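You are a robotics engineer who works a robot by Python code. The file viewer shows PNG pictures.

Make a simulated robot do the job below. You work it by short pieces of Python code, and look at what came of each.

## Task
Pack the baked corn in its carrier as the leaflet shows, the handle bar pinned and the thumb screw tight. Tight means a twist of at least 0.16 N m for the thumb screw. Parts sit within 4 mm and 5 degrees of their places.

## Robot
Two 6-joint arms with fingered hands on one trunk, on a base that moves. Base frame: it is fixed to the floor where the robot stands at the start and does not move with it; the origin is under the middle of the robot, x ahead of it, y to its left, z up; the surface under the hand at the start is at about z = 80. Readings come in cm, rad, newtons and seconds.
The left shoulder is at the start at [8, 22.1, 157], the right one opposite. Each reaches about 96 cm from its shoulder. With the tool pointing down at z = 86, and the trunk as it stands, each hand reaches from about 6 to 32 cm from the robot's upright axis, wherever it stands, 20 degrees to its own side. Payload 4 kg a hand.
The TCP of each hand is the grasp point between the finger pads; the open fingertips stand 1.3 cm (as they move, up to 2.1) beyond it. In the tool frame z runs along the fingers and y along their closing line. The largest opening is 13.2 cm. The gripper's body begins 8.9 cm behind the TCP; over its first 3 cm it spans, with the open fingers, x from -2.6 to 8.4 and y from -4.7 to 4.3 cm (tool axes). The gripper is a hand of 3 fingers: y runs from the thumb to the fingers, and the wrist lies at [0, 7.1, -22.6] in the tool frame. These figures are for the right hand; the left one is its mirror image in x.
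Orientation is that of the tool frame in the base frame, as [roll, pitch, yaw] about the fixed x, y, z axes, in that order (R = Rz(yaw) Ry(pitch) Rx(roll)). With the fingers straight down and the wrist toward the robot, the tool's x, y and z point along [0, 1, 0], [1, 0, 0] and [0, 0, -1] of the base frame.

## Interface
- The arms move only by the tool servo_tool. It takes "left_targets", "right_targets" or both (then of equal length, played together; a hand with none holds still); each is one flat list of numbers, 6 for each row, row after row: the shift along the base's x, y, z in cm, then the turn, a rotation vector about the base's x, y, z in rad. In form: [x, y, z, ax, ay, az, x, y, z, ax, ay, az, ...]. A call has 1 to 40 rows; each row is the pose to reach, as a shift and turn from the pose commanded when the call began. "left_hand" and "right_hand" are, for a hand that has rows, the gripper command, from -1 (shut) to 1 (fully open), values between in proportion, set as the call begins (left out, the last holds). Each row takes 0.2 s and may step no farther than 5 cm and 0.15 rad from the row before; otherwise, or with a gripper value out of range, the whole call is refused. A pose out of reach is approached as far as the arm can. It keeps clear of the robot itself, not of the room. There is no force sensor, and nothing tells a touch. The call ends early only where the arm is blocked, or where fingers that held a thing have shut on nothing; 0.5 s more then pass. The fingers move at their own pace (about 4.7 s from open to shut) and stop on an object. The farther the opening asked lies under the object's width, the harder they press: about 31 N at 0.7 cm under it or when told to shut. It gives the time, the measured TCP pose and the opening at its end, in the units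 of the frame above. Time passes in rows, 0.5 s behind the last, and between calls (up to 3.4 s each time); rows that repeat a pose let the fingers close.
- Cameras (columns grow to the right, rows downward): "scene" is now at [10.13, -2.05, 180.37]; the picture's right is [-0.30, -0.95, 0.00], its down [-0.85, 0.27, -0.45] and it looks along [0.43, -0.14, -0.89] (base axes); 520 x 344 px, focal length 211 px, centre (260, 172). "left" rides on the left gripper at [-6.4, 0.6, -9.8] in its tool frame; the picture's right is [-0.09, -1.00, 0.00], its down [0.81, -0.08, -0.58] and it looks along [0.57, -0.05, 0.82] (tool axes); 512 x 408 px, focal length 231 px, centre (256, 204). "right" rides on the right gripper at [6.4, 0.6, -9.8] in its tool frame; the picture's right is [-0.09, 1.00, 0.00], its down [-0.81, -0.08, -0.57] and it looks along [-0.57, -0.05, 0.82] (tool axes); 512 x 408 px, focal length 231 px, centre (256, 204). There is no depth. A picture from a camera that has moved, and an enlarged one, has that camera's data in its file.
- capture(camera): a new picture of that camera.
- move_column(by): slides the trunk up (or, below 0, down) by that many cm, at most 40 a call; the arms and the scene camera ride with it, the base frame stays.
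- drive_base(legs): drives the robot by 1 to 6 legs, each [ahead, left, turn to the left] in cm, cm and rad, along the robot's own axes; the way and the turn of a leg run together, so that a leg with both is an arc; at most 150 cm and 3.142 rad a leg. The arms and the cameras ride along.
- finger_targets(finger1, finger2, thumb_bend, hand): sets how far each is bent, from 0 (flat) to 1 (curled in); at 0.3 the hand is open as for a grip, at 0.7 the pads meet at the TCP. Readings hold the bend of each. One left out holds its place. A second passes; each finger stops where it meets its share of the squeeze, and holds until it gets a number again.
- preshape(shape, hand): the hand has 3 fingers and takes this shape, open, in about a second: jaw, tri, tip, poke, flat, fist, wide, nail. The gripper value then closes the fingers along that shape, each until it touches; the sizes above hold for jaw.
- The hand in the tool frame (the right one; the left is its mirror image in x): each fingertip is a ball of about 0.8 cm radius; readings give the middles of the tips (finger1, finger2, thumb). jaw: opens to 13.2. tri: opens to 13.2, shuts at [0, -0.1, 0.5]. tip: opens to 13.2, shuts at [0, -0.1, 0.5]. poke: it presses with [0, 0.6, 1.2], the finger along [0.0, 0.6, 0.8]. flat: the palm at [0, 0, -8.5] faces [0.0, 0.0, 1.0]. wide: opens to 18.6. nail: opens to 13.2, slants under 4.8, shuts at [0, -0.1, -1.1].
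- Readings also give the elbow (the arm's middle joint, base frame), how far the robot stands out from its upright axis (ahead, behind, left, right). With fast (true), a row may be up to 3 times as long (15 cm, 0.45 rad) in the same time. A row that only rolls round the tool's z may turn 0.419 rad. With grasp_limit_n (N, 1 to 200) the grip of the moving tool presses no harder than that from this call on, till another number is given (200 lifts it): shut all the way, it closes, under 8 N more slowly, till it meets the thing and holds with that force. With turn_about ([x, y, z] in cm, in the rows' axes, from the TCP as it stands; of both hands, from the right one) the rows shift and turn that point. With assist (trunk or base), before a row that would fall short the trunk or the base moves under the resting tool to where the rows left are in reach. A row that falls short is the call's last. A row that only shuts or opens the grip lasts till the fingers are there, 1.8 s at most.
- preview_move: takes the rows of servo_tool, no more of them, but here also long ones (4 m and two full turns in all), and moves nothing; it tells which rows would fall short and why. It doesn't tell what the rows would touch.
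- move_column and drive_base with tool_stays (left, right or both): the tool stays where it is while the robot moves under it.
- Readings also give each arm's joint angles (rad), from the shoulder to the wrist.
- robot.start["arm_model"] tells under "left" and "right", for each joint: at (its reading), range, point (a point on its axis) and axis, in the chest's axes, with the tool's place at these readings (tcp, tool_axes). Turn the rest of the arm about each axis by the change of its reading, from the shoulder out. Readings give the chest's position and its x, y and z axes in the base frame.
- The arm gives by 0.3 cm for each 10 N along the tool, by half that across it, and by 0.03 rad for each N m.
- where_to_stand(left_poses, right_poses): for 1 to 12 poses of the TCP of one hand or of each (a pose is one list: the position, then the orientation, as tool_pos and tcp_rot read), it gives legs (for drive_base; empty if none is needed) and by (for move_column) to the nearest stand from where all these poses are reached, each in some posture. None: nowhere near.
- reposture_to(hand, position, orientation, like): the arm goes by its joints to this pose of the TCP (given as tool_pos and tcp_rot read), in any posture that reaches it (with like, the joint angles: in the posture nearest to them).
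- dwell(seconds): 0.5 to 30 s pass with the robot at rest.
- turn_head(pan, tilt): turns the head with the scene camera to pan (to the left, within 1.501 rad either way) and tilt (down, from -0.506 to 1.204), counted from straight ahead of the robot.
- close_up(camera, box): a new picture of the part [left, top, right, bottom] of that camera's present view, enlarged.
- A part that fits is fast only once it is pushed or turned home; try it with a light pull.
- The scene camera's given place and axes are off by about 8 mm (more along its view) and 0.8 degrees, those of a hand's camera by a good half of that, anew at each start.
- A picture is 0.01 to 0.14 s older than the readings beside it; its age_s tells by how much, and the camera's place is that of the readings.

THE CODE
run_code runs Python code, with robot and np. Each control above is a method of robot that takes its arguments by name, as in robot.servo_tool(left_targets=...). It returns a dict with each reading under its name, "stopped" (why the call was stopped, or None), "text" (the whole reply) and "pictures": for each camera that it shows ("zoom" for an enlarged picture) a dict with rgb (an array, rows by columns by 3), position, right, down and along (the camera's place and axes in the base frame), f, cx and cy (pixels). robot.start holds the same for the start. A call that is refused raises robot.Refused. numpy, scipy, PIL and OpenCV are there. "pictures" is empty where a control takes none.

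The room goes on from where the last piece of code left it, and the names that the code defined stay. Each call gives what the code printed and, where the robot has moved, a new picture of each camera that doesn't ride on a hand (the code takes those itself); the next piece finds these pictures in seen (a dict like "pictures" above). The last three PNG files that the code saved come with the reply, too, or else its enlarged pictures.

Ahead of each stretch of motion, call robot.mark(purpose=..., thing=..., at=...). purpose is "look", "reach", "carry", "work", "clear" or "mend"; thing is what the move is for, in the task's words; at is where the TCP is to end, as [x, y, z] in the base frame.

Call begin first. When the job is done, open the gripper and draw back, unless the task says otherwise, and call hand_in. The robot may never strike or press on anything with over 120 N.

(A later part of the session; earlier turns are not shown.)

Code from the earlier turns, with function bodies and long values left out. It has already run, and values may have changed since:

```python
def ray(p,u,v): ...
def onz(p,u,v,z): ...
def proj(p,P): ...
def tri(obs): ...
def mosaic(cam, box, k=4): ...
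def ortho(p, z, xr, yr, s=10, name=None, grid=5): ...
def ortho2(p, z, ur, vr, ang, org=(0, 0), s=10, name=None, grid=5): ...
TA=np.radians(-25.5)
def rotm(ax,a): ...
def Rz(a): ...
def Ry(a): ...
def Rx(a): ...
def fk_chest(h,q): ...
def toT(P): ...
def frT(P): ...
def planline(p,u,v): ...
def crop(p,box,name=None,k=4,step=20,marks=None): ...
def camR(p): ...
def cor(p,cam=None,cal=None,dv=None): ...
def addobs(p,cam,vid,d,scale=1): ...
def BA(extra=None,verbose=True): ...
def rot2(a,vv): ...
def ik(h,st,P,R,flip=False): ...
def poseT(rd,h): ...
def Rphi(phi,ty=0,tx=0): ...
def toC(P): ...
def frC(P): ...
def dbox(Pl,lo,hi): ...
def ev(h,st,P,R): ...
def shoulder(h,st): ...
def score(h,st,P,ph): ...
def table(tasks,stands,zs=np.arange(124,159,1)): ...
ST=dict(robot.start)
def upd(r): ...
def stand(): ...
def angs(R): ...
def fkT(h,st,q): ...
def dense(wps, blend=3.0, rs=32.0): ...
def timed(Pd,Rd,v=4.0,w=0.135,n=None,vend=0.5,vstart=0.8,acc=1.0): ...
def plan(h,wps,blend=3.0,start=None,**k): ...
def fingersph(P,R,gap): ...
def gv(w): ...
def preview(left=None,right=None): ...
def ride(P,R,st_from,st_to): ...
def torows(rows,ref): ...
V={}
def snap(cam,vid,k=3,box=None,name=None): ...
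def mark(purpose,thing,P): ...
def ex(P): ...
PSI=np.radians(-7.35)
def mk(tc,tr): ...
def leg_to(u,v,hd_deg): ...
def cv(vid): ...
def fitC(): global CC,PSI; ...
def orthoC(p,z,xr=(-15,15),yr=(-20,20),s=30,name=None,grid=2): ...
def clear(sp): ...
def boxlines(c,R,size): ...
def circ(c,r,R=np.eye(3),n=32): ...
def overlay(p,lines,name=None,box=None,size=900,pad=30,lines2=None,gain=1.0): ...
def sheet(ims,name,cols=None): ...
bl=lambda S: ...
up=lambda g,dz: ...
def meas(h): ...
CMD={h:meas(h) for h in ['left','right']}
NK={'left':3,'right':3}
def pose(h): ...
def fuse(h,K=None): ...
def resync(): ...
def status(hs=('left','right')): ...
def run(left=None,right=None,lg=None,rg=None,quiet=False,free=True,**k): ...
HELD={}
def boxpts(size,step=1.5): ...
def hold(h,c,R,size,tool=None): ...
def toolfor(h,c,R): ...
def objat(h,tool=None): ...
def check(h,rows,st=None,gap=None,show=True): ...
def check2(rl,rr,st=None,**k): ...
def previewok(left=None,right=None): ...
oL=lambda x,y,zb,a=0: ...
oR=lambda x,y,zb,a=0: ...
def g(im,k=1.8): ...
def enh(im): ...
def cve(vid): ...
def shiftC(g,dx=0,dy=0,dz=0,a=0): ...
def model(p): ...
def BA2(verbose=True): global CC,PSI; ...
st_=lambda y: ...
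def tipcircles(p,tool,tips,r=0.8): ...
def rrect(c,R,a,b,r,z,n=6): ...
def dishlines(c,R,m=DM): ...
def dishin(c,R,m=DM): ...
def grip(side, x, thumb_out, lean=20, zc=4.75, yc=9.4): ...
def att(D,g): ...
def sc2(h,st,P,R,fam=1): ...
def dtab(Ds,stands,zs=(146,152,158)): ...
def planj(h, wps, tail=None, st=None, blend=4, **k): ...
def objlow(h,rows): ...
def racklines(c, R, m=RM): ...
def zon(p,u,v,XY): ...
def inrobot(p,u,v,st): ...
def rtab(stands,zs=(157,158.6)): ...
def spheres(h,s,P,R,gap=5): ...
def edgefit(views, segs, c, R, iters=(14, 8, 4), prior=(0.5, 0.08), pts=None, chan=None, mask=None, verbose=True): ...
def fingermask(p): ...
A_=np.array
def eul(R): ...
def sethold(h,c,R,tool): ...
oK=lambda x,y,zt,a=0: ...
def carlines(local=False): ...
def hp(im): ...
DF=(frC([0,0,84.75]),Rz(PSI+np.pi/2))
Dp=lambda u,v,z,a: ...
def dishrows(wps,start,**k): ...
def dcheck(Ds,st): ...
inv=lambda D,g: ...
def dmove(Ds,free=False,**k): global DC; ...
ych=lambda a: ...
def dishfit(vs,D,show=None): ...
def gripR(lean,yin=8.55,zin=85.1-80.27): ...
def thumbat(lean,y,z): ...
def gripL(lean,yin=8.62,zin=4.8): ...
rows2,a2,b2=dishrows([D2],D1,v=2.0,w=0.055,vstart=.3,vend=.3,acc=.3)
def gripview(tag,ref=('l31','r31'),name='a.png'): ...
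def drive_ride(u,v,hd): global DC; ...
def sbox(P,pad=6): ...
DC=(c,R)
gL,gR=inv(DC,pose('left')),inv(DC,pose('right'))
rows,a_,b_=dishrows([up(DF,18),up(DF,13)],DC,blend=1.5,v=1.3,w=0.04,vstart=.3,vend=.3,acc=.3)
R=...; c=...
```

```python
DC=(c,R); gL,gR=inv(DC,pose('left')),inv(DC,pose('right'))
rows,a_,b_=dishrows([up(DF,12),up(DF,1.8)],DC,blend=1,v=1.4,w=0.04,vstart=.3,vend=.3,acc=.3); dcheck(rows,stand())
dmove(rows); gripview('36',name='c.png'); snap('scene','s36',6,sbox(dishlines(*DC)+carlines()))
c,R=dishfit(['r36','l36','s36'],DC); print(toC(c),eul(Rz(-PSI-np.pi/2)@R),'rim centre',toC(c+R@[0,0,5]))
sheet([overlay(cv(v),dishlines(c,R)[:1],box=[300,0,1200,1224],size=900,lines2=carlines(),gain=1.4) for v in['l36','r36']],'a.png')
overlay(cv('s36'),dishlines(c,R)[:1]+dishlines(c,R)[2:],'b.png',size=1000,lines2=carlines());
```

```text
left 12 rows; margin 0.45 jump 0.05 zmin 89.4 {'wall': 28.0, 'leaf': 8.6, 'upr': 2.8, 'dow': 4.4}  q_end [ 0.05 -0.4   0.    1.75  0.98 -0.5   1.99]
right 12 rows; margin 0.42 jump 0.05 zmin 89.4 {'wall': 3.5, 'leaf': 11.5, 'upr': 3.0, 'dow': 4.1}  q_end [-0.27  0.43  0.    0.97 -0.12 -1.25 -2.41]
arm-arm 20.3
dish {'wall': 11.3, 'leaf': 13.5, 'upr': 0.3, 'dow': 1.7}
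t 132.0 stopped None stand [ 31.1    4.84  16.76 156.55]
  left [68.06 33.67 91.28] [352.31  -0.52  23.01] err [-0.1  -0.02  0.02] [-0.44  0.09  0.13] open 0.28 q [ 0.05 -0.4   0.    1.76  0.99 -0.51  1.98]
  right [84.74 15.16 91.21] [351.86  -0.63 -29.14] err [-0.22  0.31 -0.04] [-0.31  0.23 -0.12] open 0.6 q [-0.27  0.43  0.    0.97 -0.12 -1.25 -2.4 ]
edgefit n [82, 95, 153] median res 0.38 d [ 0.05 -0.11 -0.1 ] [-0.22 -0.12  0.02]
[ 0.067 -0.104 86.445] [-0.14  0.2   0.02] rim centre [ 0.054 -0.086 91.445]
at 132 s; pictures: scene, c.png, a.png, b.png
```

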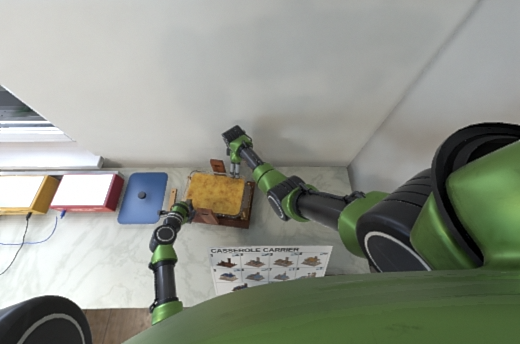

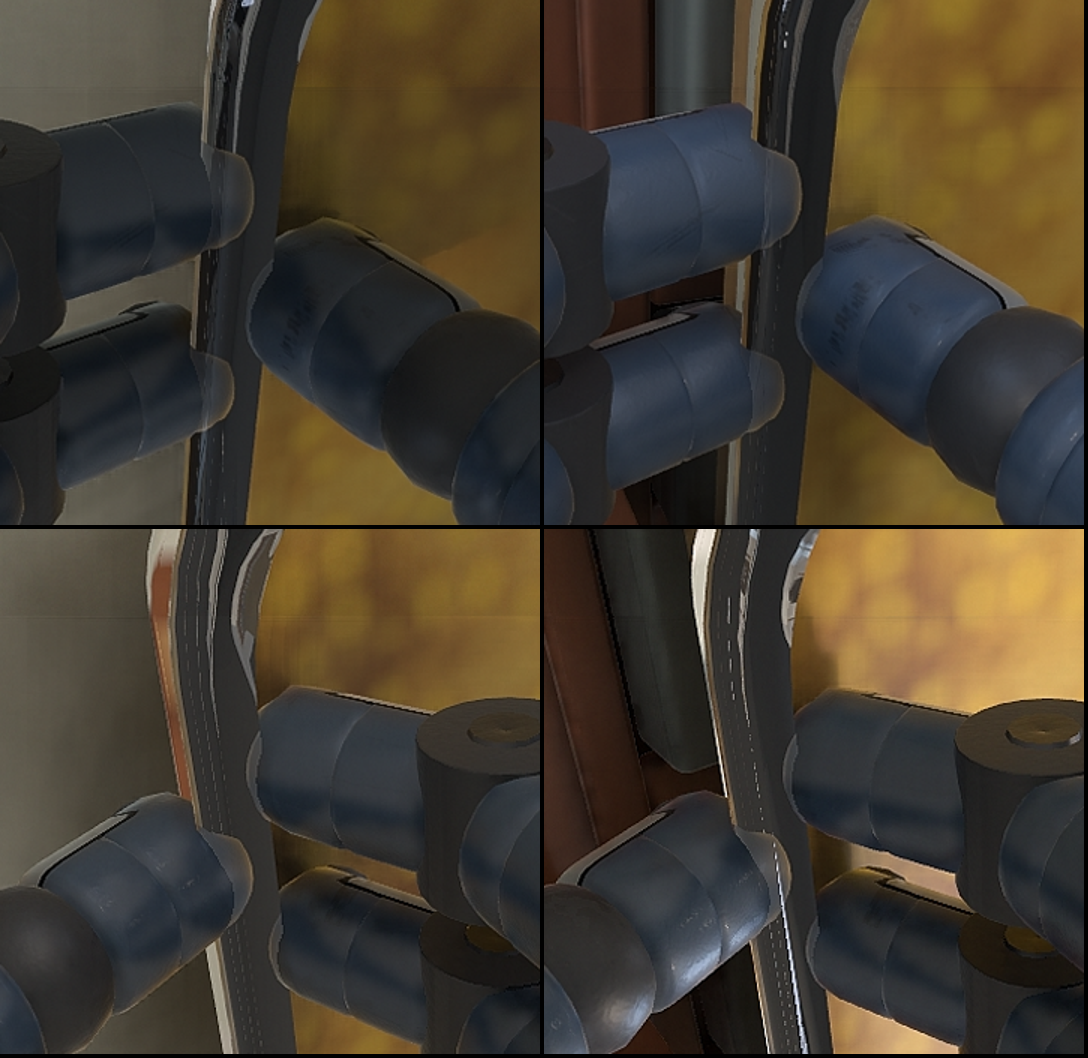

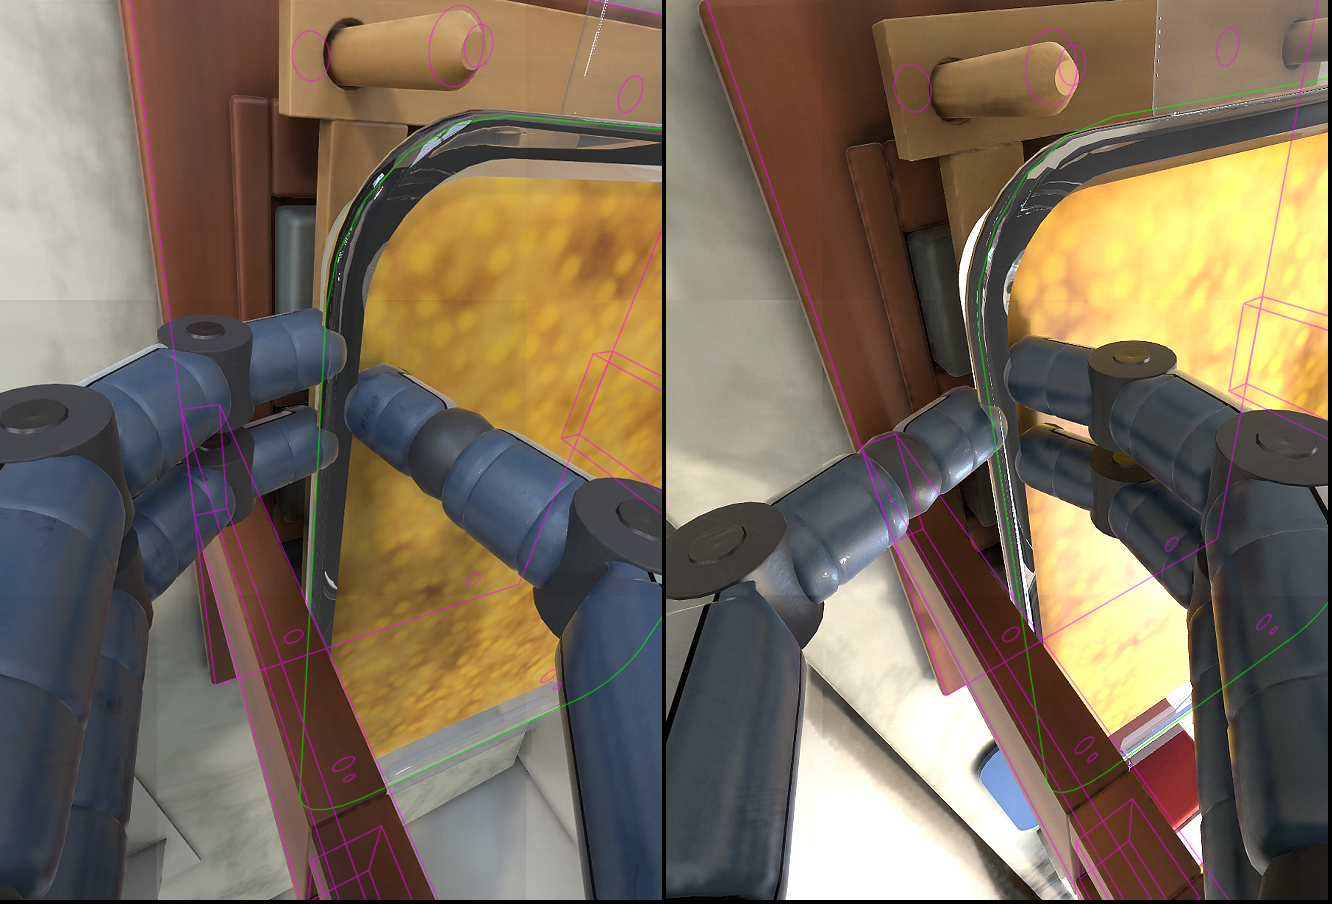

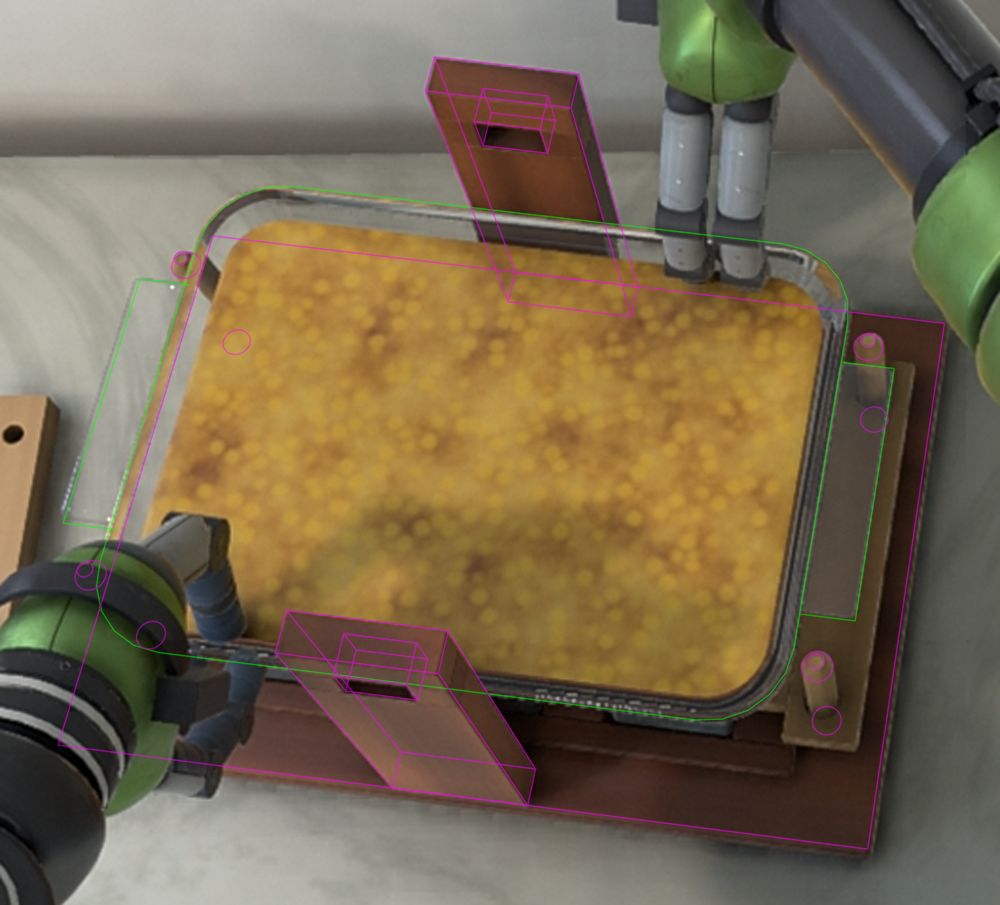

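```python
D0=DC
dmove([shiftC(D0,-.02,.03,-z) for z in(.3,.7,1.1,1.4,1.6,1.75)])
snap('left','l37',3); snap('right','r37',3); snap('scene','s37',6,sbox(dishlines(*DC)+carlines()))
c,R=dishfit(['r37','l37','s37'],DC); print(toC(c),eul(Rz(-PSI-np.pi/2)@R))
LID=(np.array([77.5,60.6,80.27]),Rz(np.radians(0.6)))
sheet([ortho2(cv(v),81.2,(62,93),(48,73),TA,s=24,grid=1) for v in ['l0','s3']],'a.png')
sheet([crop(V['r1'],[440,955,520,1035],k=7,step=10),crop(V['r2'],[855,985,925,1050],k=8,step=10),crop(V['l0'],[495,165,615,285],k=4.5,step=10)],'b.png')
```

```text
t 133.6 stopped None stand [ 30.96   4.8   16.76 156.61]
  left [68.   33.78 89.8 ] [352.26  -0.52  23.18] err [-0.14  0.05  0.29] [-0.46 -0.08  0.07] open 0.21 q [ 0.06 -0.39  0.    1.69  1.06 -0.49  1.89]
  right [84.73 15.12 89.53] [351.8   -0.63 -29.14] err [-0.22  0.24  0.03] [-0.31  0.23 -0.18] open 0.61 q [-0.28  0.46  0.    0.87 -0.12 -1.18 -2.39]
edgefit n [80, 94, 158] median res 0.85 d [ 0.07  0.03 -0.03] [-0.23 -0.34  0.16]
[ 0.046  0.073 84.774] [-0.37  0.19  0.16]
at 134 s; pictures: scene, a.png, b.png
```

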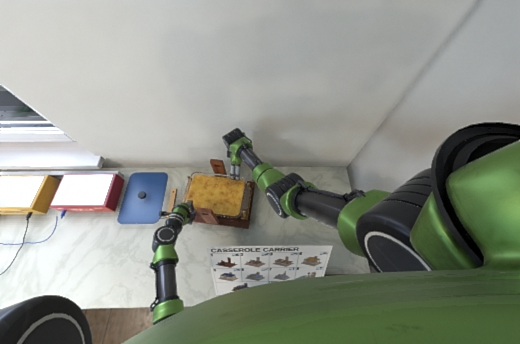

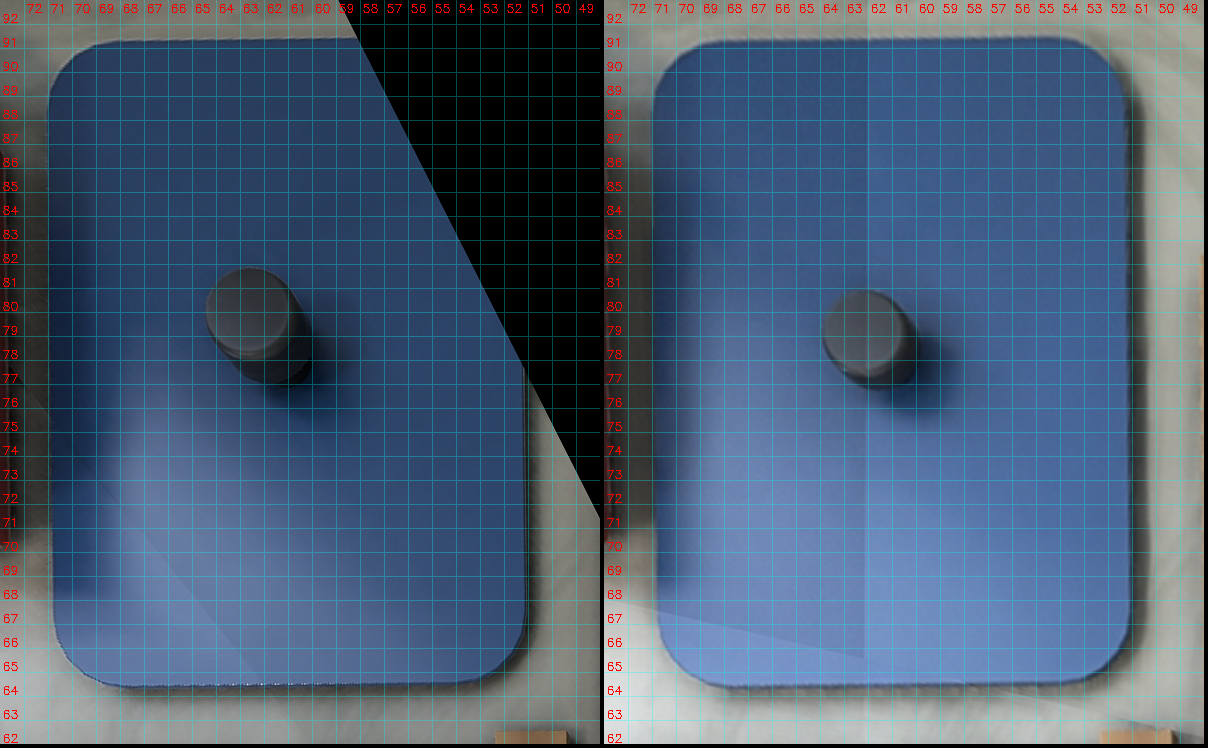

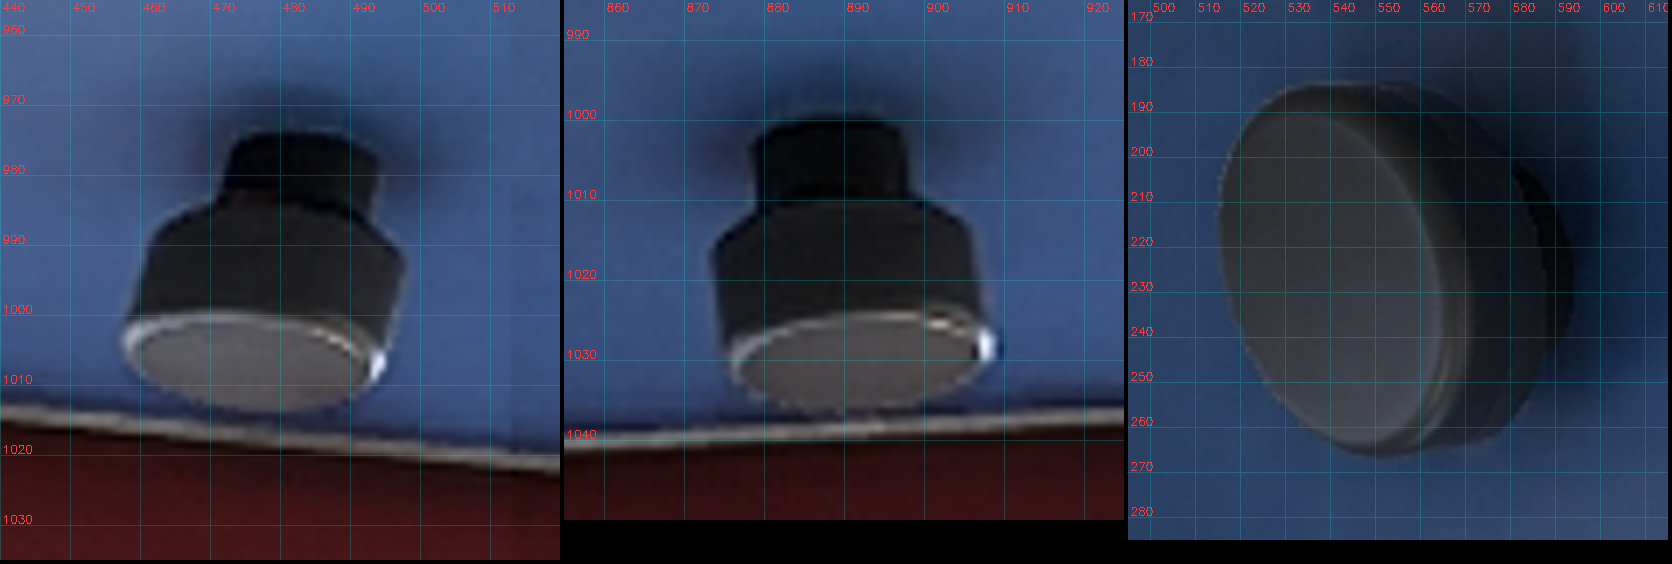

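```python
print('knob top',toT(tri([(cv('r1'),476,1007),(cv('r2'),892,1030.5),(cv('l0'),540.5,226)])[0]))
sheet([crop(V['l24'],[680,880,950,1120],k=4,step=20)],'a.png')
sheet([crop(V['s24'],[1130,600,1260,780],k=5,step=20),crop(V['s0'],[1300,640,1500,770],k=5,step=20)],'b.png')
```

```text
knob top [77.895 61.059 83.857]
at 134 s; pictures: a.png, b.png
```

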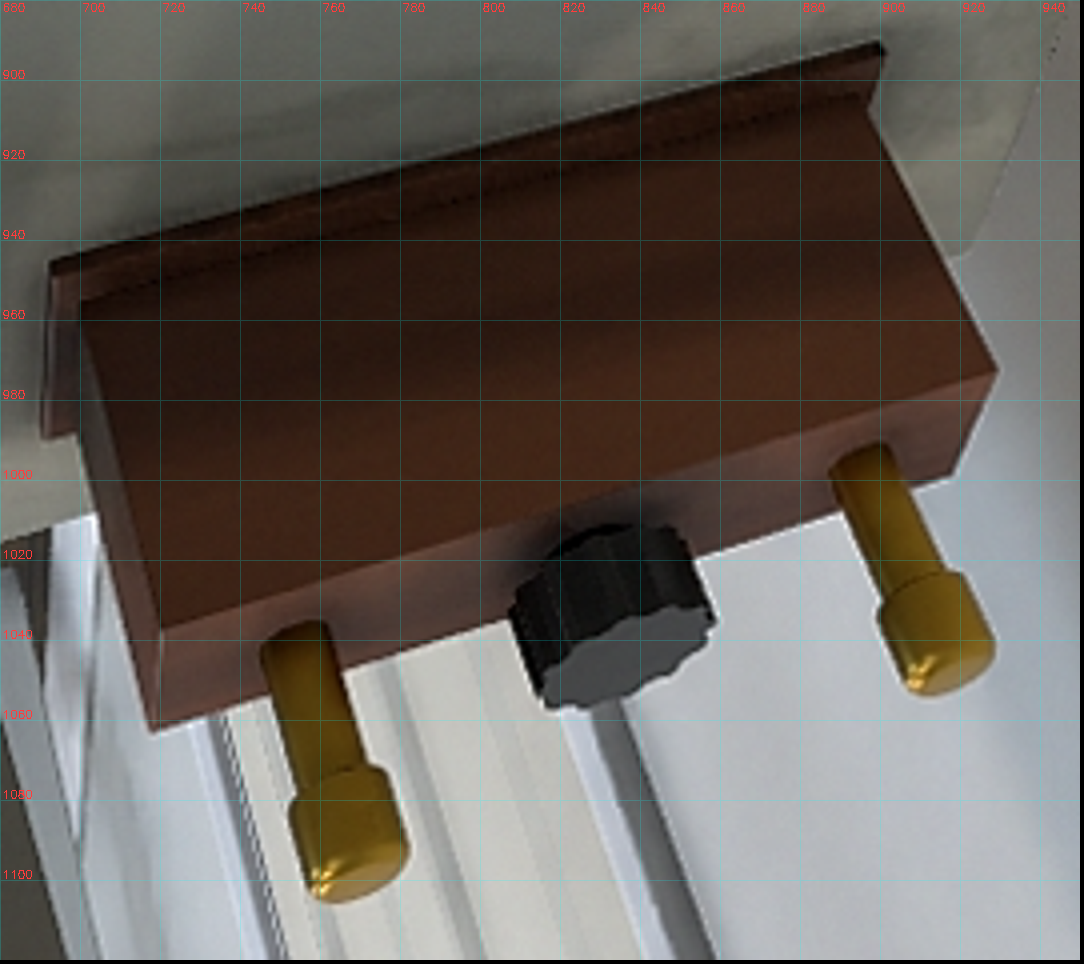

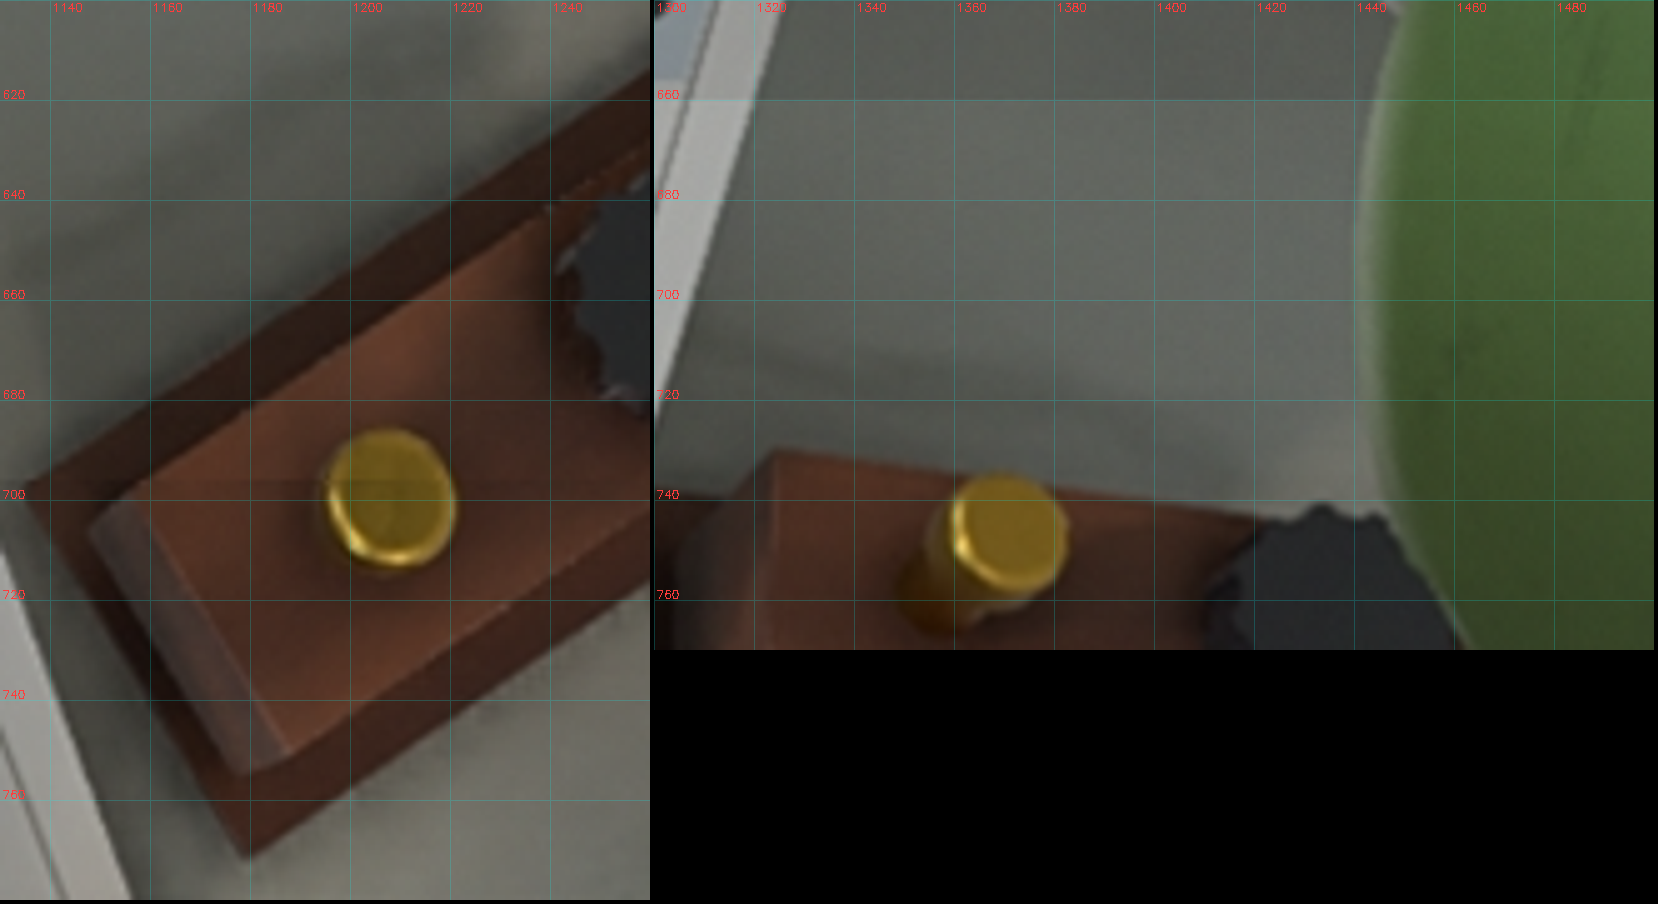

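```python
X,e=tri([(cv('l24'),769,1098),(cv('s24'),1208,699.5),(cv('s0'),1371,746)]); P1=toT(X); print('pin1 top',P1,e)
P2=toT(onz(cv('l24'),917.5,1047.5,P1[2])); print('pin2',P2)
X,e=tri([(cv('l24'),720,1037),(cv('s24'),1157,695.5),(cv('s0'),1324,730)]); print('block top corner',toT(X),e)
X,e=tri([(cv('l24'),836.5,1044),(cv('s0'),1436,761)]); SC=toT(X); print('screw top',SC,e)
def anyphi(h,st,P,phis): return [ph for ph in phis if score(h,st,P,ph)>3.5]
tk={'lid':('left',[((78,61,83.5),370),((78,61,90),370)]),
'lidp':('left',[((76,24.4,92.5),272),((76,24.4,105),272)]),
'bar':('left',[((57.5,46.5,81.6),270),((57.5,46.5,90),270)]),
'ins':('left',[(frC([-37.5,0,98]),262.6),(frC([-14,0,98]),262.6)]),
'pinF':('right',[(frC([12.66,0,104]),300),(frC([12.66,0,108]),300)]),
'pinN':('right',[(frC([-12.66,0,104]),300)]),
'p1':('right',[((40,-25.5,90),315),((40,-25.5,95),315)]),
'p2':('right',[((40,-34.5,90),315),((40,-34.5,95),315)])}
table(tk,[(u,v,hd) for u in (16,20) for v in (8,14) for hd in (0,8)],zs=np.arange(140,159,1))
for P in [(40,-25.5,90),(40,-34.5,90),(40,-30,88)]: print(P,anyphi('right',(18,10,np.radians(5),156),P,range(0,360,15)))
```

```text
pin1 top [ 39.915 -25.109  90.04 ] [0.1178693223389123, 0.08263816166151287, 0.109191558715803]
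pin2 [ 39.842 -36.029  90.04 ]
block top corner [ 41.922 -22.711  86.369] [0.1574757725681532, 0.1969476618044876, 0.12858652825415703]
screw top [ 40.008 -30.536  88.298] [0.010296247111862371, 0.010296247111861806]
(16, 8, 0)     lid:6.0[140-151] lidp:6.0[149-158] bar:5.0[156-158] ins:3.6[158-158] pinF:-9.0 pinN:4.6[156-158] p1:5.8[147-158] p2:-5.0
(16, 8, 8)     lid:6.0[140-148] lidp:6.0[147-158] bar:6.0[154-158] ins:4.7[156-158] pinF:-9.0 pinN:2.6 p1:-5.0 p2:-5.0
(16, 14, 0)    lid:6.0[140-154] lidp:6.0[145-158] bar:6.0[153-158] ins:6.0[149-158] pinF:-9.0 pinN:3.7[157-158] p1:-5.0 p2:-5.0
(16, 14, 8)    lid:6.0[140-151] lidp:6.0[143-158] bar:6.0[151-158] ins:6.0[148-158] pinF:6.0[140-148] pinN:2.1 p1:-5.0 p2:-5.0
(20, 8, 0)     lid:6.0[140-154] lidp:6.0[151-158] bar:3.6[158-158] ins:3.1[158-158] pinF:-9.0 pinN:2.3 p1:-3.2 p2:-5.0
(20, 8, 8)     lid:6.0[140-152] lidp:6.0[149-158] bar:4.9[156-158] ins:4.7[156-158] pinF:6.0[140-148] pinN:0.5 p1:-5.0 p2:-5.0
(20, 14, 0)    lid:6.0[140-158] lidp:6.0[147-158] bar:5.7[155-158] ins:6.0[150-158] pinF:6.0[140-148] pinN:1.6 p1:-5.0 p2:-5.0
(20, 14, 8)    lid:6.0[140-155] lidp:6.0[145-158] bar:6.0[153-158] ins:6.0[149-158] pinF:6.0[142-157] pinN:0.2 p1:-5.0 p2:-5.0
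(40, -25.5, 90) [0, 15, 30, 45, 60, 225, 240, 255, 270, 285, 300]
(40, -34.5, 90) [0, 15, 30, 195, 210, 225, 240, 255, 270, 285]
(40, -30, 88) [0, 15, 30, 45, 195, 210, 225, 240, 255, 270, 285]
at 134 s; pictures: none, as the robot has not moved
```

```python
def sc3(h,st,P,ph):
    s=ev(h,st,np.array(P,float),Rphi(ph))
    return -9 if s is None else min(s['margin']*30,s['cl']['wall']*1.5,s['cl']['leaf'],8)
def rng(h,st,Ps,thr=3.5):
    ok=[ph for ph in range(0,360,10) if min(sc3(h,st,P,ph) for P in Ps)>thr]; o=[];
    for x in ok:
        if o and x-o[-1][1]==10: o[-1][1]=x
        else: o.append([x,x])
    return ','.join('%d-%d'%tuple(x) for x in o)
for b in [(18,16,0),(18,16,8),(20,20,0),(20,20,-8),(16,22,0),(16,22,8),(22,14,0)]:
    st=(b[0],b[1],np.radians(b[2]),156.6); print(b)
    for n,h,Ps in [('lid','left',[(78,61,83.5)]),('lidp','left',[(76,24.4,92.5),(76,24.4,105)]),('bar','left',[(57.5,46.5,81.6)]),('ins','left',[frC([-37.5,0,98]),frC([-14,0,98])]),('F','right',[frC([12.66,0,102]),frC([12.66,0,107])]),('N','right',[frC([-12.66,0,102]),frC([-12.66,0,107])]),('S','right',[frC([0,0,101]),frC([0,0,106])]),('p1','right',[(40,-25.1,89.7),(40,-25.1,95)]),('p2','right',[(40,-36,89.7)]),('sc','right',[(40,-30.5,88)])]:
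        print('   ',n,rng(h,st,Ps),end=';')
    print()
```

```text
(18, 16, 0)
    lid 0-10,30-50;    lidp 0-80,250-330;    bar 0-0,30-170,220-350;    ins 0-50,250-310;    F 0-10,40-60,350-350;    N 0-20,60-120,320-350;    S 0-10,50-130,290-350;    p1 0-40,250-290,320-350;    p2 180-280,310-340;    sc 0-50,190-290,310-350;
(18, 16, 8)
    lid ;    lidp 0-80,250-330;    bar 0-0,20-350;    ins 0-60,250-320;    F 0-10,40-60,320-350;    N 0-20,60-120,320-350;    S 0-10,50-130,300-350;    p1 0-30,250-290,310-350;    p2 180-280,300-340;    sc 0-50,180-280,300-350;
(20, 20, 0)
    lid 0-10,30-80,320-350;    lidp 0-70,250-320;    bar 0-0,20-160,220-350;    ins 0-40,240-300,320-320,350-350;    F 0-10,40-60,310-350;    N 0-20,60-120,320-350;    S 0-10,50-120,300-350;    p1 0-30,250-280,310-350;    p2 180-280,300-340;    sc 0-50,180-280,300-350;
(20, 20, -8)
    lid 0-10,40-100,310-350;    lidp 0-70,250-320;    bar 0-0,20-160,230-350;    ins 0-30,240-290,310-320,350-350;    F 0-10,40-60,340-350;    N 0-20,60-120,310-350;    S 0-10,50-130,290-350;    p1 0-40,250-290,320-350;    p2 180-280,310-340;    sc 0-50,180-290,310-350;
(16, 22, 0)
    lid 0-10,30-40,350-350;    lidp 0-80,240-320;    bar 20-170,200-350;    ins 0-40,240-300,350-350;    F 0-0,40-60,340-350;    N 0-20,50-110,310-350;    S 0-10,40-120,290-350;    p1 0-40,250-290,320-350;    p2 180-280,310-340;    sc 0-50,180-280,310-350;
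(16, 22, 8)
    lid ;    lidp 0-60,260-320;    bar 10-350;    ins 0-50,240-310,350-350;    F 0-0,40-60,310-350;    N 0-20,50-110,320-350;    S 0-10,40-120,290-350;    p1 0-30,250-280,310-350;    p2 170-280,300-340;    sc 0-50,170-280,300-350;
(22, 14, 0)
    lid 0-20,40-80,340-350;    lidp 0-70,260-330;    bar 0-10,30-170,230-350;    ins 0-40,250-310,330-330;    F 0-10,40-60,330-350;    N 0-30,60-130,320-350;    S 0-20,50-130,300-350;    p1 0-30,250-290,310-350;    p2 180-280,300-340;    sc 0-50,180-280,300-350;
at 134 s; pictures: none, as the robot has not moved
```

```python
a,b=up(pose('left'),.2),pose('right')
LID=(np.array([77.95,61.0,81.2]),Rz(np.radians(0.6)))
gD=(np.array([*LID[0][:2],83.55]),Rphi(360)); gD=(gD[0]-gD[1]@[0,.2,0],gD[1])
pkR=(np.array([66,-27,103.]),Rphi(285))
rr=[b]*4+plan('right',[up(b,3),(b[0]+[-2,-8,8],Rphi(340,0,-20)),pkR],start=b,blend=3)
rl=[a]*4+plan('left',[up(a,3),(a[0]+[2,9,6],Rphi(355,0,15)),up(gD,9)],start=a,blend=3,n=len(rr)-4)
check2(rl,rr,gap=2.6)
st3=(20,20,0,156.6)
for x in [.33,.66,1]:
    sx=tuple(np.array(stand())*(1-x)+np.array(st3)*x); check2(rl[-1:],rr[-1:],sx)
if previewok(rl,rr):
    mark('clear','dish of baked corn',rl[-1][0]); run(rl,rr,lg=gv(5.4),rg=gv(3.4))
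    snap('scene','s38',6,sbox(dishlines(*DF)+carlines()))
    c,R=dishfit(['s38'],DF); print(toC(c),eul(Rz(-PSI-np.pi/2)@R))
    overlay(cv('s38'),dishlines(*DF)[:1]+dishlines(*DF)[2:],'b.png',size=900,lines2=dishin(*DF));
```

```text
left 21 rows; margin 0.68 jump 0.09 zmin 87.5 {'wall': 15.8, 'leaf': 8.3, 'upr': 2.3, 'dow': 3.7}  q_end [ 0.41  0.37  0.    1.09  0.53 -0.96  2.24]
right 21 rows; margin 0.28 jump 0.20 zmin 87.2 {'wall': 3.5, 'leaf': 4.9, 'upr': 2.9, 'dow': 3.5}  q_end [ 0.61 -0.49  0.    2.29 -0.58 -1.4  -2.17]
arm-arm 19.5
left 1 rows; margin 0.65 jump 0.00 zmin 91.1 {'wall': 15.8, 'leaf': 18.8, 'upr': 23.8, 'dow': 19.7}  q_end [ 0.41  0.31  0.    1.18  0.47 -0.94  2.36]
right 1 rows; margin 0.40 jump 0.00 zmin 101.6 {'wall': 14.8, 'leaf': 10.4, 'upr': 39.9, 'dow': 36.9}  q_end [ 0.58 -0.3   0.    2.16 -0.55 -1.42 -2.26]
arm-arm 32.6
left 1 rows; margin 0.53 jump 0.00 zmin 91.1 {'wall': 15.8, 'leaf': 21.1, 'upr': 25.5, 'dow': 19.7}  q_end [ 0.42  0.27  0.    1.23  0.41 -0.91  2.47]
right 1 rows; margin 0.57 jump 0.00 zmin 101.6 {'wall': 14.8, 'leaf': 9.8, 'upr': 38.5, 'dow': 36.9}  q_end [ 0.53 -0.12  0.    2.   -0.52 -1.41 -2.31]
arm-arm 33.3
left 1 rows; margin 0.41 jump 0.00 zmin 91.1 {'wall': 15.8, 'leaf': 23.9, 'upr': 27.2, 'dow': 19.7}  q_end [ 0.42  0.25  0.    1.26  0.34 -0.88  2.59]
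right 1 rows; margin 0.62 jump 0.00 zmin 101.6 {'wall': 14.8, 'leaf': 10.1, 'upr': 37.7, 'dow': 36.9}  q_end [ 0.47  0.07  0.    1.8  -0.51 -1.38 -2.33]
arm-arm 33.8
["right hand would fall short: row 18, 19, 20, 21, 22 (row 18: the arm would meet the robot's body; short by 2.2 cm and 0.052 rad; the last pose is in reach with the trunk moved by -10.0 cm; with assist the robot looks for a place from which the rows are in reach)"]
at 134 s; pictures: scene
```

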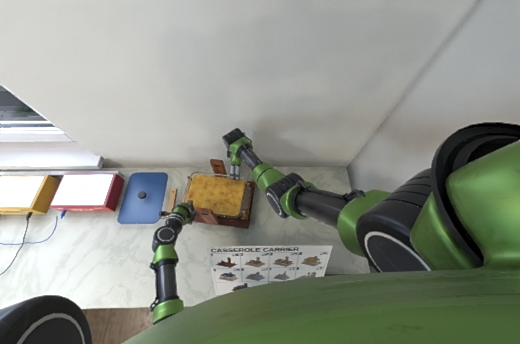

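```python
pkR=(np.array([74,-17,101.]),Rphi(290))
rr=[b]*4+plan('right',[up(b,3),(b[0]+[-2,-8,8],Rphi(340,0,-20)),pkR],start=b,blend=3)
rl=[a]*4+plan('left',[up(a,3),(a[0]+[2,9,6],Rphi(355,0,15)),up(gD,9)],start=a,blend=3,n=len(rr)-4)
check2(rl,rr,gap=2.6)
for x in [.5,1]:
    sx=tuple(np.array(stand())*(1-x)+np.array(st3)*x); check('right',rr[-1:],sx)
if previewok(rl,rr):
    mark('clear','dish of baked corn',rl[-1][0]); run(rl,rr,lg=gv(5.4),rg=gv(3.4))
    snap('scene','s38',6,sbox(dishlines(*DF)+carlines()))
    c,R=dishfit(['s38'],DF); print(toC(c),eul(Rz(-PSI-np.pi/2)@R))
    overlay(cv('s38'),dishlines(*DF)[:1]+dishlines(*DF)[2:],'b.png',size=900,lines2=dishin(*DF));
```

```text
left 18 rows; margin 0.68 jump 0.11 zmin 87.5 {'wall': 15.8, 'leaf': 8.3, 'upr': 2.3, 'dow': 3.8}  q_end [ 0.41  0.37  0.    1.09  0.53 -0.96  2.24]
right 18 rows; margin 0.39 jump 0.20 zmin 87.2 {'wall': 3.5, 'leaf': 4.9, 'upr': 2.9, 'dow': 3.5}  q_end [ 0.16 -0.3   0.    2.1  -0.68 -1.61 -1.88]
arm-arm 19.5
right 1 rows; margin 0.49 jump 0.00 zmin 99.6 {'wall': 20.9, 'leaf': 7.2, 'upr': 34.8, 'dow': 26.4}  q_end [ 0.21 -0.08  0.    1.91 -0.63 -1.51 -2.04]
right 1 rows; margin 0.60 jump 0.00 zmin 99.6 {'wall': 20.9, 'leaf': 8.0, 'upr': 33.0, 'dow': 26.4}  q_end [ 0.19  0.16  0.    1.62 -0.59 -1.41 -2.13]
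['every row is in reach']
t 138.2 stopped None stand [ 30.9    4.68  16.76 156.56]
  left [77.85 61.17 92.62] [0.34 0.17 0.21] err [-0.3   0.17  0.07] [-0.17 -0.21  0.34] open 5.37 q [ 0.42  0.37  0.    1.09  0.54 -0.96  2.24]
  right [ 73.75 -16.57 100.96] [289.45  -0.11  -0.21] err [-0.25  0.43 -0.04] [ 0.23 -0.04 -0.55] open 3.34 q [ 0.15 -0.31  0.    2.1  -0.68 -1.62 -1.86]
edgefit n [168] median res 0.35 d [-1.15  0.02  2.75] [2.83 3.92 0.57]
[-1.147 -0.129 87.498] [ 4.24 -2.33  0.48]
at 138 s; pictures: scene, b.png
```

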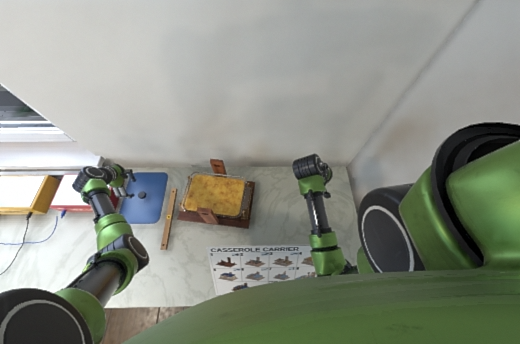

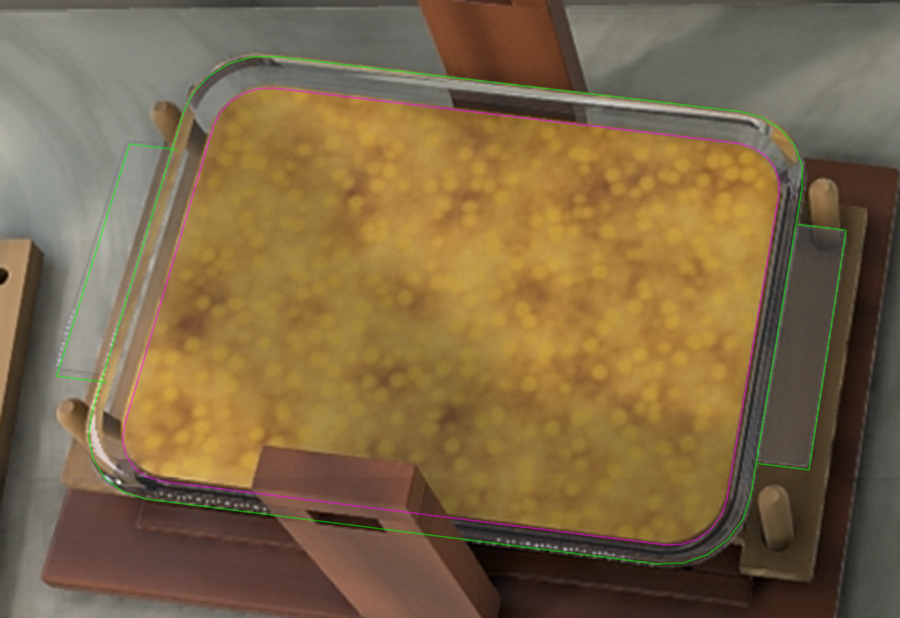

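```python
mark('reach','lid',gD[0])
r=upd(robot.drive_base(legs=[leg_to(20,20,0)],tool_stays='both')); status(); resync()
def lidlines(c,R): return [rrect(c,R,13.5,10,3.2,0),circ(c+R@[0,0,2.6],1.72,R),circ(c+R@[0,0,1.25],1.72,R)]
snap('left','l39',3); snap('scene','s39',6,sbox(lidlines(*LID)+carlines()+[A_([[50,46,81]])]))
sheet([overlay(cv('l39'),lidlines(*LID),box=[0,0,1536,1224],size=900,gain=1.3),overlay(cv('s39'),lidlines(*LID),size=700)],'a.png')
overlay(cv('s39'),dishlines(*DF)[:1]+dishlines(*DF)[2:],'b.png',size=800,lines2=dishin(*DF)+carlines());
```

```text
t 142.7 stopped None stand [ 20.24  20.07  -0.01 156.57]
  left [78.24 61.19 92.56] [359.99   0.23  -0.21] err [ 0.19  0.14 -0.01] [-0.17  0.27 -0.12] open 5.37 q [ 0.42  0.25  0.    1.27  0.35 -0.89  2.58]
  right [ 73.91 -16.82 100.89] [289.62  -0.06  -0.44] err [-0.    0.04 -0.1 ] [ 0.35  0.11 -0.19] open 3.34 q [ 0.19  0.16  0.    1.63 -0.59 -1.41 -2.12]
at 143 s; pictures: scene, a.png, b.png
```

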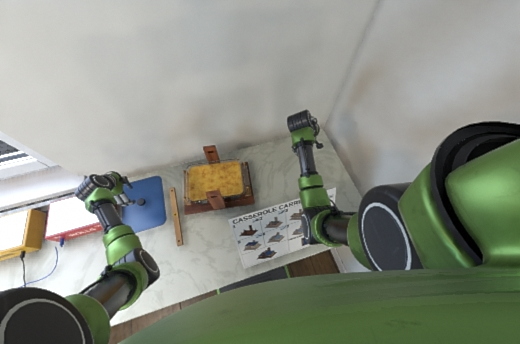

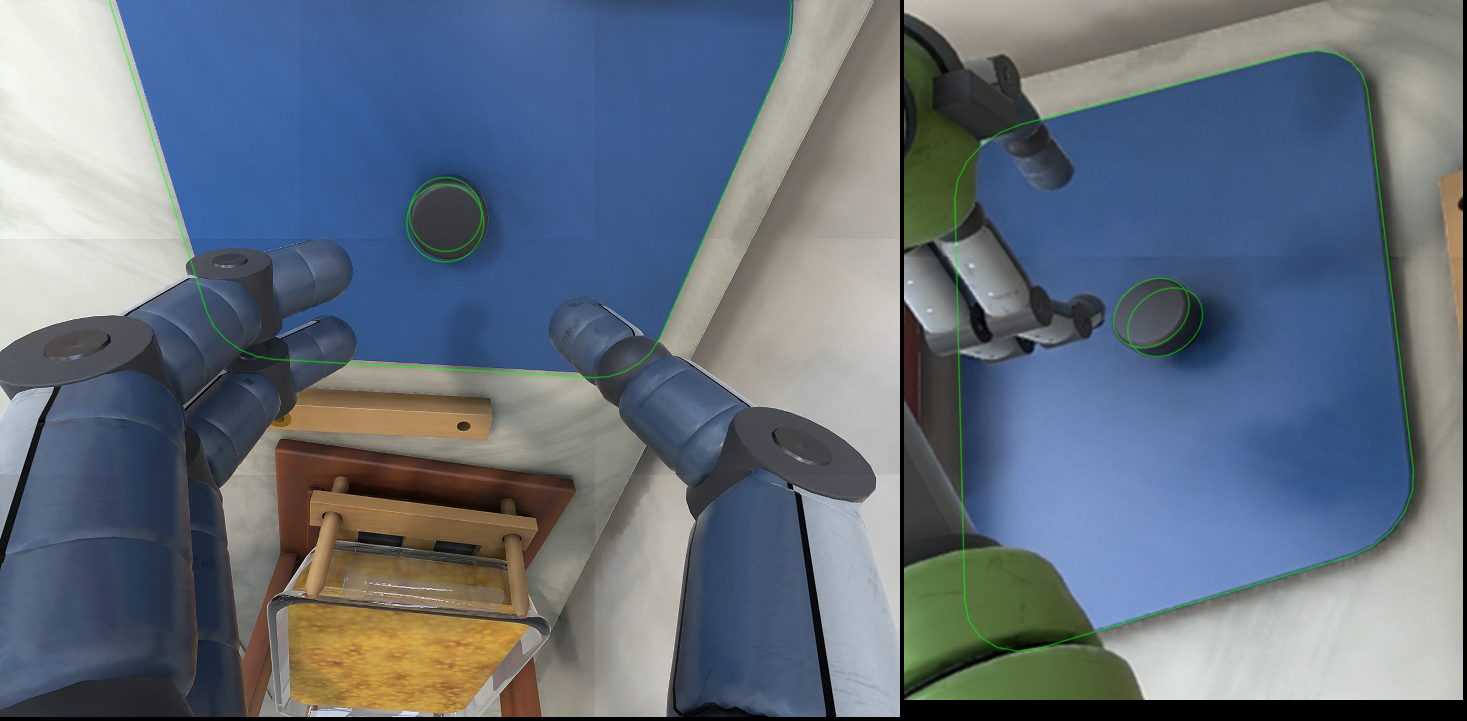

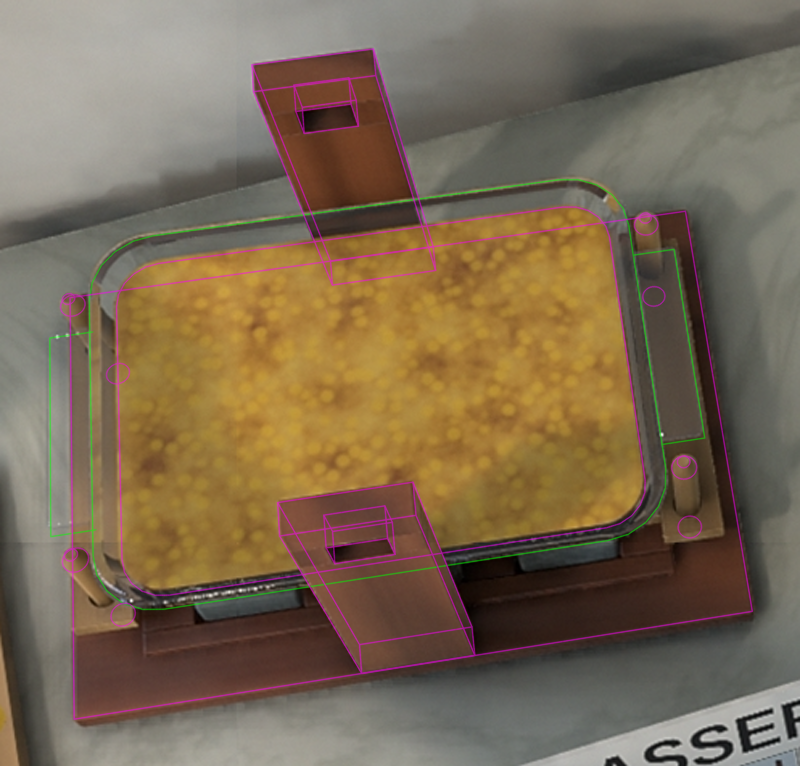

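```python
LID=(np.array([78.02,61.0,81.2]),Rz(np.radians(0.6)))
gD=(np.array([*LID[0][:2],83.35]),Rphi(360)); gD=(gD[0]-gD[1]@[0,.15,0],gD[1])
rl=plan('left',[gD],v=3,vend=.3); check('left',rl); run(rl)
snap('left','l40',2); im1=overlay(cv('l40'),lidlines(*LID),box=[200,100,824,600],size=750,gain=1.4)
bch=lambda a:((a[...,2]-a[...,0])[...,None])
sheet([im1],'a.png')
```

```text
left 6 rows; margin 0.42 jump 0.10 zmin 81.9 {'wall': 15.2, 'leaf': 23.9, 'upr': 25.9, 'dow': 18.5}  q_end [ 0.42  0.35  0.    0.83  0.49 -0.58  2.39]
t 144.5 stopped None stand [ 20.22  20.09  -0.   156.57]
  left [78.17 61.17 83.41] [359.88   0.23  -0.21] err [-0.    0.17  0.06] [-0.23  0.21 -0.12] open 5.37 q [ 0.42  0.35  0.    0.83  0.51 -0.58  2.38]
at 144 s; pictures: scene, a.png
```

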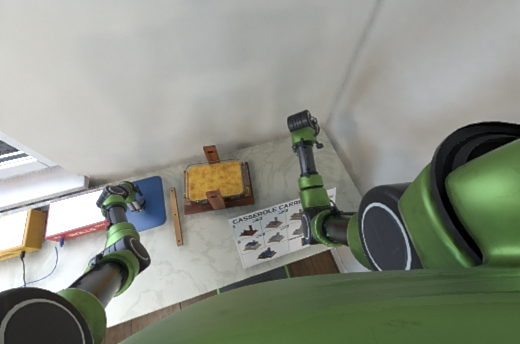

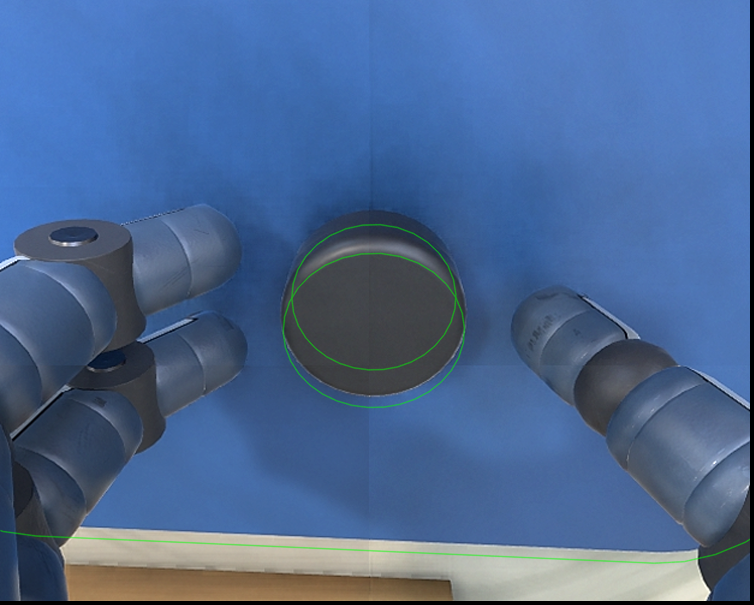

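```python
g_=(pose('left')[0]+[0,.05,-.1],pose('left')[1])
run([g_]*2,lg=gv(2.2),free=False,grasp_limit_n=22); print(ST['left_fingertips'])
assert 2.5<ST['left_opening']<3.7
hold('left',LID[0]+[0,.1,0],LID[1],(1,1,1)); HELD['left']=(HELD['left'][0],HELD['left'][1],np.concatenate([rrect([0,0,0],np.eye(3),13.5,10,3.2,z,8) for z in(0,-.95)]+[[[x,s*10,z] for s in(1,-1) for x in np.arange(-10,11,1.) for z in(0,-.95)]]+[[[s*13.5,y,-.95] for s in(1,-1) for y in np.arange(-7,8,1.)]]))
oD=lambda x,y,zt,a=0:toolfor('left',frC([x,y,zt]),Rz(PSI-np.pi/2+np.radians(a)))
rl=plan('left',[up(g_,5),oD(-2.5,25,102,70),oD(0,8,104,15),oD(0,0,103.3),oD(0,0,102.6)],blend=3,v=3.5,vstart=.4,vend=.4,acc=.7)
P1=np.array([39.92,-25.1,90.04]); P2=np.array([39.9,-36.0,90.04]); SC=np.array([39.95,-30.54,88.3])
hP=(P1+[-1,-2.5,9],Rphi(262))
rr=planj('right',[(np.array([60,-31,105.]),Rphi(275)),(np.array([46,-32,102.]),Rphi(265)),hP],n=len(rl)); check2(rl,rr+[(P1+[0,0,-.4],Rphi(262))]); print(objlow('left',rl))
previewok(rl,rr+[(P1+[0,0,-.4],Rphi(262))])
```

```text
t 146.1 stopped None stand [ 20.26  20.1   -0.   156.57]
  left [78.1  61.11 83.15] [359.71   0.46  -0.26] err [-0.07 -0.03 -0.13] [-0.34  0.16 -0.23] open 2.94 q [ 0.42  0.36  0.    0.82  0.51 -0.58  2.37]
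[[-1.16, 2.21, 0.51], [1.19, 2.1, 0.44], [-0.04, -2.11, 0.3]]
left 22 rows; margin 0.28 jump 0.13 zmin 82.6 {'wall': 13.1, 'leaf': 15.8, 'upr': 8.9, 'dow': 14.2} ('obj', {'wall': 6.3, 'leaf': 13.6, 'upr': 1.2, 'dow': 6.0}) q_end [-0.22  0.33  0.    1.5   0.7  -1.72  1.8 ]
right 23 rows; margin 0.42 jump 0.27 zmin 88.2 {'wall': 9.3, 'leaf': 1.4, 'upr': 33.3, 'dow': 25.9}  q_end [ 0.92 -0.45  0.    1.88 -0.59 -0.98 -2.13]
arm-arm 22.1
[ 81.   82.4  84.5  86.9  89.6  92.4  95.1  97.9 100.6 101.3 101.6 101.9 102.1 102.4 102.7 102.9 102.9 102.7 102.6 102.4 102.  101.6]
["right hand would fall short: row 23, 24 (row 23: the arm would meet the robot's body; short by 5.0 cm and 0.0 rad; the last pose is in reach with the trunk moved by -25.0 cm; with assist the robot looks for a place from which the rows are in reach)"]
at 146 s; pictures: scene
```

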